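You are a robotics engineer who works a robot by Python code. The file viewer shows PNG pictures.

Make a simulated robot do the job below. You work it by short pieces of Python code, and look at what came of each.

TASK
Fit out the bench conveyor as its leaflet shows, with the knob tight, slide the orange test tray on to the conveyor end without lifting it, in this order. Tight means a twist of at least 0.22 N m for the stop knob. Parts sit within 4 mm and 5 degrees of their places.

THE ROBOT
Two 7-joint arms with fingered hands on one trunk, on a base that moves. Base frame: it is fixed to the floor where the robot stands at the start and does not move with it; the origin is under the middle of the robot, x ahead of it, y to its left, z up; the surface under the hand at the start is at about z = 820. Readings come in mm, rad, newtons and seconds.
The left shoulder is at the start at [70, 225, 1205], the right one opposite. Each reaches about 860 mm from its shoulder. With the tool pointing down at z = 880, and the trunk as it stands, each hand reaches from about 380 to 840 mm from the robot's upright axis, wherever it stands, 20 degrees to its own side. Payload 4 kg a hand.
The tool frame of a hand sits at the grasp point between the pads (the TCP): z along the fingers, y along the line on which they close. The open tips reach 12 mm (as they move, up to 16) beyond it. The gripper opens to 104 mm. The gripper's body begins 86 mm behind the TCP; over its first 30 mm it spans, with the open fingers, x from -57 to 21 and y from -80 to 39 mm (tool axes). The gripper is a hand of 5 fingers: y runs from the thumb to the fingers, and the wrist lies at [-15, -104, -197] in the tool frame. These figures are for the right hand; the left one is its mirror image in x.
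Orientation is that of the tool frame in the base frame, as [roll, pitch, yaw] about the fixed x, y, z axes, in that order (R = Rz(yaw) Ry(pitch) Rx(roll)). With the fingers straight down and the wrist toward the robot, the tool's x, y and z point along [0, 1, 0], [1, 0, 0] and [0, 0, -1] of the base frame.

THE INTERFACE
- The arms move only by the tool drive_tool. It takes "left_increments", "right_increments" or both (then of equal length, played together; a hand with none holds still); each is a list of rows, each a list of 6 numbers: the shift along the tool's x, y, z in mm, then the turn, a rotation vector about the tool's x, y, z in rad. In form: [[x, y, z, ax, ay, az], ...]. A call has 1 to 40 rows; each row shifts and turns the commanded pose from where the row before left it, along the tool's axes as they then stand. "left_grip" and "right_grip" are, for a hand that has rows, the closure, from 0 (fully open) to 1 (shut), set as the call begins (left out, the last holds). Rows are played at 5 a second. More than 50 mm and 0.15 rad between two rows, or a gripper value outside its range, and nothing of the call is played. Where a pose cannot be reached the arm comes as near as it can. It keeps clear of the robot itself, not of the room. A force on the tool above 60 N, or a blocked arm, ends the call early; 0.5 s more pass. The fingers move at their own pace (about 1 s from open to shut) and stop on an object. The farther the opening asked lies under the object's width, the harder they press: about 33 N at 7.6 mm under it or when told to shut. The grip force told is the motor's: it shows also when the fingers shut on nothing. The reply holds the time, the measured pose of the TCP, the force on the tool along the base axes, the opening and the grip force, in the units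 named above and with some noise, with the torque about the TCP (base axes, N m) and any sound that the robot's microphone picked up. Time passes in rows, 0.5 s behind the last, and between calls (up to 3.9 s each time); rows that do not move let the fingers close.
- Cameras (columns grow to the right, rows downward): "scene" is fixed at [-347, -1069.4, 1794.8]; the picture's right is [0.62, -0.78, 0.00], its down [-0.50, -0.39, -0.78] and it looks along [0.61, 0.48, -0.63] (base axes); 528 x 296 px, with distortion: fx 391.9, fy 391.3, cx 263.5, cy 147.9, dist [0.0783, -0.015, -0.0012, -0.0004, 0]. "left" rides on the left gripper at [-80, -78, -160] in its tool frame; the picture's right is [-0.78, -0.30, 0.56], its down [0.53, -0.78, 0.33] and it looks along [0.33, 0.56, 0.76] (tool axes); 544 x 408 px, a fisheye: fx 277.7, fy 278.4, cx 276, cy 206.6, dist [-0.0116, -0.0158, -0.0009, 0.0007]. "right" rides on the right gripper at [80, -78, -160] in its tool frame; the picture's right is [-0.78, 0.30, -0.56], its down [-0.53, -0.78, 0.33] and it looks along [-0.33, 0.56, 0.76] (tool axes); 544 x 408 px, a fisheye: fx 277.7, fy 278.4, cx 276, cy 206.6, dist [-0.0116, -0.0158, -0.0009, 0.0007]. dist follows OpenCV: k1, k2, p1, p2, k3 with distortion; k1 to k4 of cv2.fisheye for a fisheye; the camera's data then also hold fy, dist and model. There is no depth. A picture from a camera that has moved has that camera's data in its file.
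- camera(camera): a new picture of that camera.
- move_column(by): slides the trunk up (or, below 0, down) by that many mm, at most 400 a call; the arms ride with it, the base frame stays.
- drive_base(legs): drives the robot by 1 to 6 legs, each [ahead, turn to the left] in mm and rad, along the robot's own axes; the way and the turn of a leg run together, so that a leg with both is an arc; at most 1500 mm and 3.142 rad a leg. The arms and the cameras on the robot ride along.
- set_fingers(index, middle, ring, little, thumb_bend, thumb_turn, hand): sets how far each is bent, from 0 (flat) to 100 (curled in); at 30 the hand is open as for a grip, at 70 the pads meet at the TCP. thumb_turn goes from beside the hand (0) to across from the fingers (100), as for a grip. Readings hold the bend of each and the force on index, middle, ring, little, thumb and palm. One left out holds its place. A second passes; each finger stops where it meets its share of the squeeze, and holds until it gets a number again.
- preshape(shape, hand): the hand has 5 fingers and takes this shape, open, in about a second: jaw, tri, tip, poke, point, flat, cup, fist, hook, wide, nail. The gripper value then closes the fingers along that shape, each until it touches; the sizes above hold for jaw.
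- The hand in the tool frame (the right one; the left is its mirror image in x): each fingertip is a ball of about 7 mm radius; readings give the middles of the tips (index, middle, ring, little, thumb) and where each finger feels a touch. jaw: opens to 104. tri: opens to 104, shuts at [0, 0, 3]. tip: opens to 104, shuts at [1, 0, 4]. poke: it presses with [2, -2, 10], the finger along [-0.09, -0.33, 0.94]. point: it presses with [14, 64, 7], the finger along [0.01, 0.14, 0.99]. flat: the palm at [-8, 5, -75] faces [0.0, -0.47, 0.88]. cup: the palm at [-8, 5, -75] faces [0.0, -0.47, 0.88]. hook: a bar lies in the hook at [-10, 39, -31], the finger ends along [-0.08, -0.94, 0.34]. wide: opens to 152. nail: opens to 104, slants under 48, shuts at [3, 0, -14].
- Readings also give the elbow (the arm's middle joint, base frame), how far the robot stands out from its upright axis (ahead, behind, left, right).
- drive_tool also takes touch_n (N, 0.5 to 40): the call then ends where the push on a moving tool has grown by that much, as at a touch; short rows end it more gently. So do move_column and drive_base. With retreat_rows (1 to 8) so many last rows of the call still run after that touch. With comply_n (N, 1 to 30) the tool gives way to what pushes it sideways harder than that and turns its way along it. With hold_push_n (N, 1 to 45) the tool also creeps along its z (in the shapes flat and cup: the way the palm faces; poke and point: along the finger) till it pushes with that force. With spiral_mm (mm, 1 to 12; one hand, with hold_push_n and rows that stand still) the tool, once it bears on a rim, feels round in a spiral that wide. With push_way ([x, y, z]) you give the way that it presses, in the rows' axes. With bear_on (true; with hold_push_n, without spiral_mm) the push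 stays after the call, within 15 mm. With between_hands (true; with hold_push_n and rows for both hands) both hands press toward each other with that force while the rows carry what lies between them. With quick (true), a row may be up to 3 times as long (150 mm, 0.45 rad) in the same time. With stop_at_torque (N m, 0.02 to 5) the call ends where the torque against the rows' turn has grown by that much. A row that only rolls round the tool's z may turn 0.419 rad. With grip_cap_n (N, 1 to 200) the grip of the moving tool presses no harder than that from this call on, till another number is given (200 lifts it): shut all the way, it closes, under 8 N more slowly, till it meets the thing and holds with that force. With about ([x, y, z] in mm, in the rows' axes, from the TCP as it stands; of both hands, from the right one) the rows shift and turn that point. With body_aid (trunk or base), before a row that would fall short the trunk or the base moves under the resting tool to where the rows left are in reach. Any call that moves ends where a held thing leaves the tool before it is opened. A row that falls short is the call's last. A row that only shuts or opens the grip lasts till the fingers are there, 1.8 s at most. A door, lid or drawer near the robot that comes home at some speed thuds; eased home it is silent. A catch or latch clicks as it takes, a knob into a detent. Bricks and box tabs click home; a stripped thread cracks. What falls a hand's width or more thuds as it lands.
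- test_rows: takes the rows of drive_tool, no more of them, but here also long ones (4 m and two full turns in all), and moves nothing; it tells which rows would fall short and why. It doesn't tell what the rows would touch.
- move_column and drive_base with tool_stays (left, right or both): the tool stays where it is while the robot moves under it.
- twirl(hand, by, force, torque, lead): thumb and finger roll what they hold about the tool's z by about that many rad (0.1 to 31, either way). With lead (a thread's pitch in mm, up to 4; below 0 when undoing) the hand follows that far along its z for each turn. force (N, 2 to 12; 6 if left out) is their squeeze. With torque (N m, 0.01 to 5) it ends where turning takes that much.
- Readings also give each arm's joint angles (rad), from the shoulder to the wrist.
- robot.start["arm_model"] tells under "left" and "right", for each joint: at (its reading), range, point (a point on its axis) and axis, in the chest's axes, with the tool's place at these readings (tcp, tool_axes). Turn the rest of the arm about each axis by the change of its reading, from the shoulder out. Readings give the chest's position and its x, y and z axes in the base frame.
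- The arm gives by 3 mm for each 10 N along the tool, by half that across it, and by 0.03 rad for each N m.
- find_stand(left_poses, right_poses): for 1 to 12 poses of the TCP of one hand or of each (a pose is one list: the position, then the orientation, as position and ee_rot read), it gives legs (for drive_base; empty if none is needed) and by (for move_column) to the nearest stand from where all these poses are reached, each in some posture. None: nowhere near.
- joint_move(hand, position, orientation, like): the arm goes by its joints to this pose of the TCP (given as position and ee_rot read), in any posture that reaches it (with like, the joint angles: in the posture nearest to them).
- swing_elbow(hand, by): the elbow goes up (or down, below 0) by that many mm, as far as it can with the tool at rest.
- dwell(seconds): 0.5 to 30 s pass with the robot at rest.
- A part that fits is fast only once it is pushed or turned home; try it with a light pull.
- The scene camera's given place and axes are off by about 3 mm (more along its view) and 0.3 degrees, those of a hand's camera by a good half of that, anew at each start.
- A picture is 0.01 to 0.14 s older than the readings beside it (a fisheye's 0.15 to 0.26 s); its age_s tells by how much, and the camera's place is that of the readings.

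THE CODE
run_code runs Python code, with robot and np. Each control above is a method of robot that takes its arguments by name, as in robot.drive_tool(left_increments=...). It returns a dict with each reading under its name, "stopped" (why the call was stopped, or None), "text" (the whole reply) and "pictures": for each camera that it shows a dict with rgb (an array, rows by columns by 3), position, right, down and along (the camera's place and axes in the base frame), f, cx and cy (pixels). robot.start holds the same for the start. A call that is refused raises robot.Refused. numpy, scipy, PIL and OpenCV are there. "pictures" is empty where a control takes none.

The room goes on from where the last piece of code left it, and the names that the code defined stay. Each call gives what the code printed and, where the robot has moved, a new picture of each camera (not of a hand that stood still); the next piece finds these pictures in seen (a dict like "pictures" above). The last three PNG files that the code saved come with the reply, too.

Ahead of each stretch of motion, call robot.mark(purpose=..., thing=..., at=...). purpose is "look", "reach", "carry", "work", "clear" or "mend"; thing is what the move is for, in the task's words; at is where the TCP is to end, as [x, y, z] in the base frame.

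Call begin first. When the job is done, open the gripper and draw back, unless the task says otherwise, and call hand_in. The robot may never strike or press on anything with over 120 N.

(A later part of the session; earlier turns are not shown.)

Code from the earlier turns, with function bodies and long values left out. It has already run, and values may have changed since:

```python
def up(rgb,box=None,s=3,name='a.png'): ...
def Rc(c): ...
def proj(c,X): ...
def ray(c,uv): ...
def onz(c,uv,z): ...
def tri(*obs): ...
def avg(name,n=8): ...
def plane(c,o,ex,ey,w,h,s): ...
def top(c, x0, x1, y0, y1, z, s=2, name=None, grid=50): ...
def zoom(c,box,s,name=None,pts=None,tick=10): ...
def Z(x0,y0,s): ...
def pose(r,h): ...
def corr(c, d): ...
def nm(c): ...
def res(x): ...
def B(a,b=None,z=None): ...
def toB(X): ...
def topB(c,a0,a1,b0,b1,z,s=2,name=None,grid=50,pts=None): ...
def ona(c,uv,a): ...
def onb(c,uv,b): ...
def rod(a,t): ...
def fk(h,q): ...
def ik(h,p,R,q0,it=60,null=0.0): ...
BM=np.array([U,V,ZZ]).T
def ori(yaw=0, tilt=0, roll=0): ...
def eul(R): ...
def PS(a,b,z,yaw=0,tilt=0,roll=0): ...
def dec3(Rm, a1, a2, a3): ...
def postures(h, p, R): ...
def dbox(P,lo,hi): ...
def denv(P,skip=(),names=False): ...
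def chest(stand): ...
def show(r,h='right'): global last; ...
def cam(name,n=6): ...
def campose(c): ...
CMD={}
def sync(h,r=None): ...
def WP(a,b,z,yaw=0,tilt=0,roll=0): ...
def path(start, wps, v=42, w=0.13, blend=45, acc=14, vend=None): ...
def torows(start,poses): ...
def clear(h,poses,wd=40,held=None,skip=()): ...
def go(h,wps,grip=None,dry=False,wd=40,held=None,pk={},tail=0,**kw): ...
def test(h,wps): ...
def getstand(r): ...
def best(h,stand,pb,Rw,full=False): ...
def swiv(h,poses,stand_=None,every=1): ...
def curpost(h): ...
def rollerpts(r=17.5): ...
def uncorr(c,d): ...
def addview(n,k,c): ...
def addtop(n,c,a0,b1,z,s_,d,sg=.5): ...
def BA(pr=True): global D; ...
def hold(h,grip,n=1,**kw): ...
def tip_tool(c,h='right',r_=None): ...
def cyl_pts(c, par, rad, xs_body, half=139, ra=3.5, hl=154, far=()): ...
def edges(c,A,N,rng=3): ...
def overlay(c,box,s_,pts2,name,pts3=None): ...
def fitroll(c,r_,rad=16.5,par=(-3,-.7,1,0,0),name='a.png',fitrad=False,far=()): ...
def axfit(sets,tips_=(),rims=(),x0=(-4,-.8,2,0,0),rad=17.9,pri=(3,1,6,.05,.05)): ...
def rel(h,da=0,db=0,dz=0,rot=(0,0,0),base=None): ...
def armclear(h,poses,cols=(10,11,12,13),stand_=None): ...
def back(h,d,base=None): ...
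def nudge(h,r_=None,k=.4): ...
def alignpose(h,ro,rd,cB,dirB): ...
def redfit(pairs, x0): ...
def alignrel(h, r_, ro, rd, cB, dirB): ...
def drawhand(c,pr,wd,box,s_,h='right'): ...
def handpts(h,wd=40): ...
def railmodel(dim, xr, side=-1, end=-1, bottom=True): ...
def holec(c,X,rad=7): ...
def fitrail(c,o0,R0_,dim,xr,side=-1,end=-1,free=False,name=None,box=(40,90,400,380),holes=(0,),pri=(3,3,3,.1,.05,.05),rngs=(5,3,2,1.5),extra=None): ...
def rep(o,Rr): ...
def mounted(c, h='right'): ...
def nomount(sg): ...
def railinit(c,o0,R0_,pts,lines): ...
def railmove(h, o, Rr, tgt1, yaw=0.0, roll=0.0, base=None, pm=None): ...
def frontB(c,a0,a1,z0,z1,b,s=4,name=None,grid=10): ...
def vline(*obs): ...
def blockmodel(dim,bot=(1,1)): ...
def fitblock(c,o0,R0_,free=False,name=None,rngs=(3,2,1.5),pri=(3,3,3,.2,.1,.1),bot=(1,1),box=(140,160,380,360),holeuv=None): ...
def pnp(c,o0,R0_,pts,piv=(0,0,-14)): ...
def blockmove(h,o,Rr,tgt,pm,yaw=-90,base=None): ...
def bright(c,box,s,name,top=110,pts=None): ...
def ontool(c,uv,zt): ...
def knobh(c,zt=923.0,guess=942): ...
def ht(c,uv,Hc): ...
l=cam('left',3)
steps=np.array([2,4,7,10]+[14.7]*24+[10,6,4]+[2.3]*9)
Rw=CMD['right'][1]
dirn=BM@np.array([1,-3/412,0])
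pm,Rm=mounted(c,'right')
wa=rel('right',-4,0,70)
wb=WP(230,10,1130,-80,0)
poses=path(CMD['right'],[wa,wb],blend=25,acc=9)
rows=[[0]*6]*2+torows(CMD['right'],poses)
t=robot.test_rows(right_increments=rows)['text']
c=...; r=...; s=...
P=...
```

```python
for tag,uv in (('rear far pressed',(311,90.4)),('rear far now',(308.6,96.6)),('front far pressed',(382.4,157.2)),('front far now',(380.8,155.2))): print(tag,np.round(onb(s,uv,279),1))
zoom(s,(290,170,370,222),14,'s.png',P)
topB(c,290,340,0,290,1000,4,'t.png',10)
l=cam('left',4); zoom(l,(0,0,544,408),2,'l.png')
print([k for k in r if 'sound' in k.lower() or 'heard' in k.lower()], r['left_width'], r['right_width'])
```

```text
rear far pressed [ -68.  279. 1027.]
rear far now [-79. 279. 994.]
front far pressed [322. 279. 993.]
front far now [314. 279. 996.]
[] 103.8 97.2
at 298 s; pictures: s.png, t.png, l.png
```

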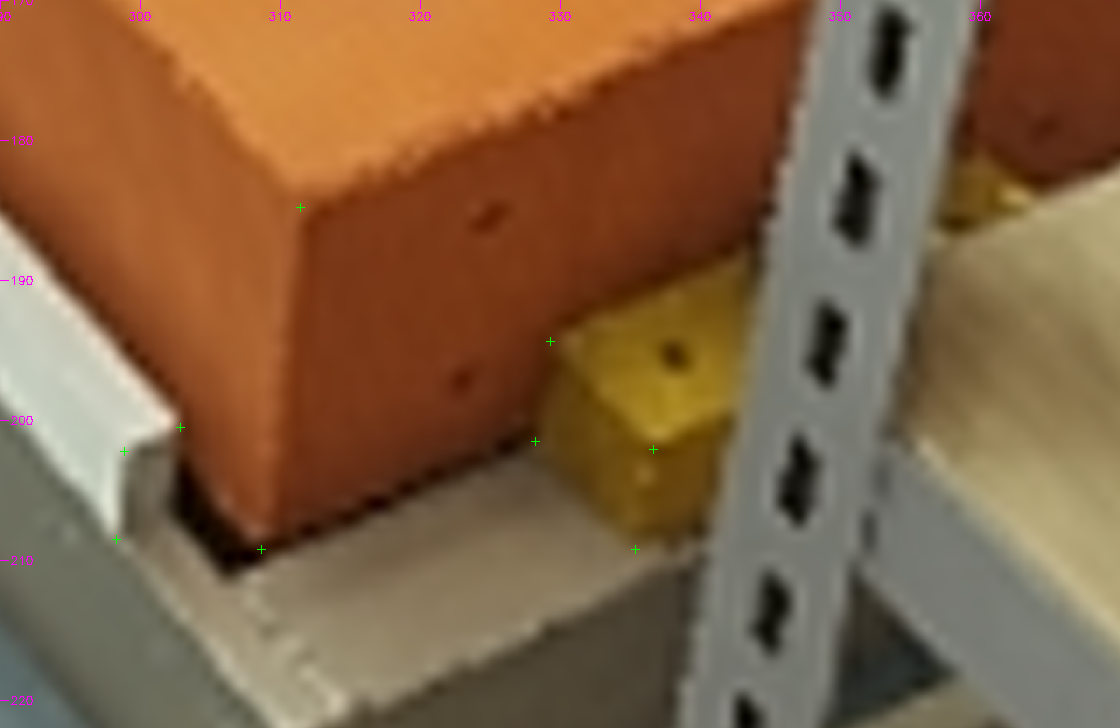

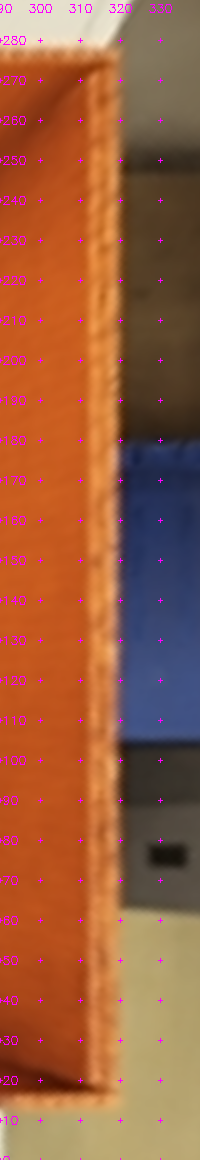

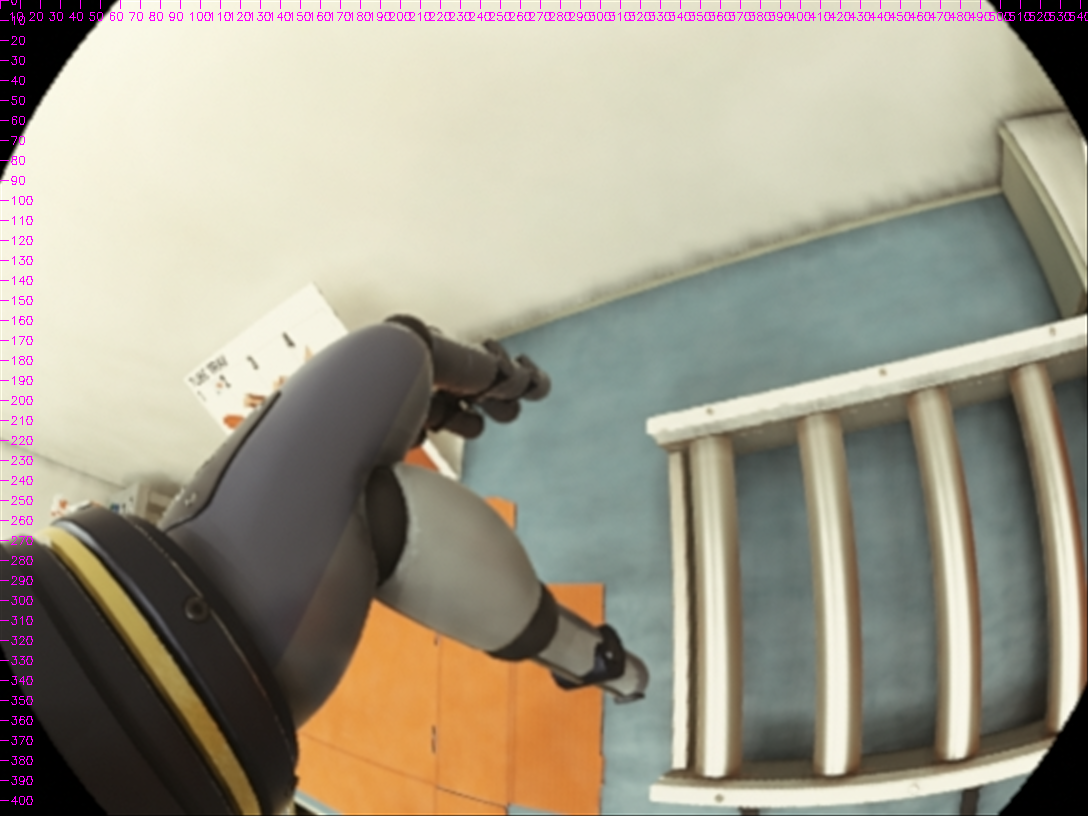

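Request:
hand_in()

```text
Handed in.
```

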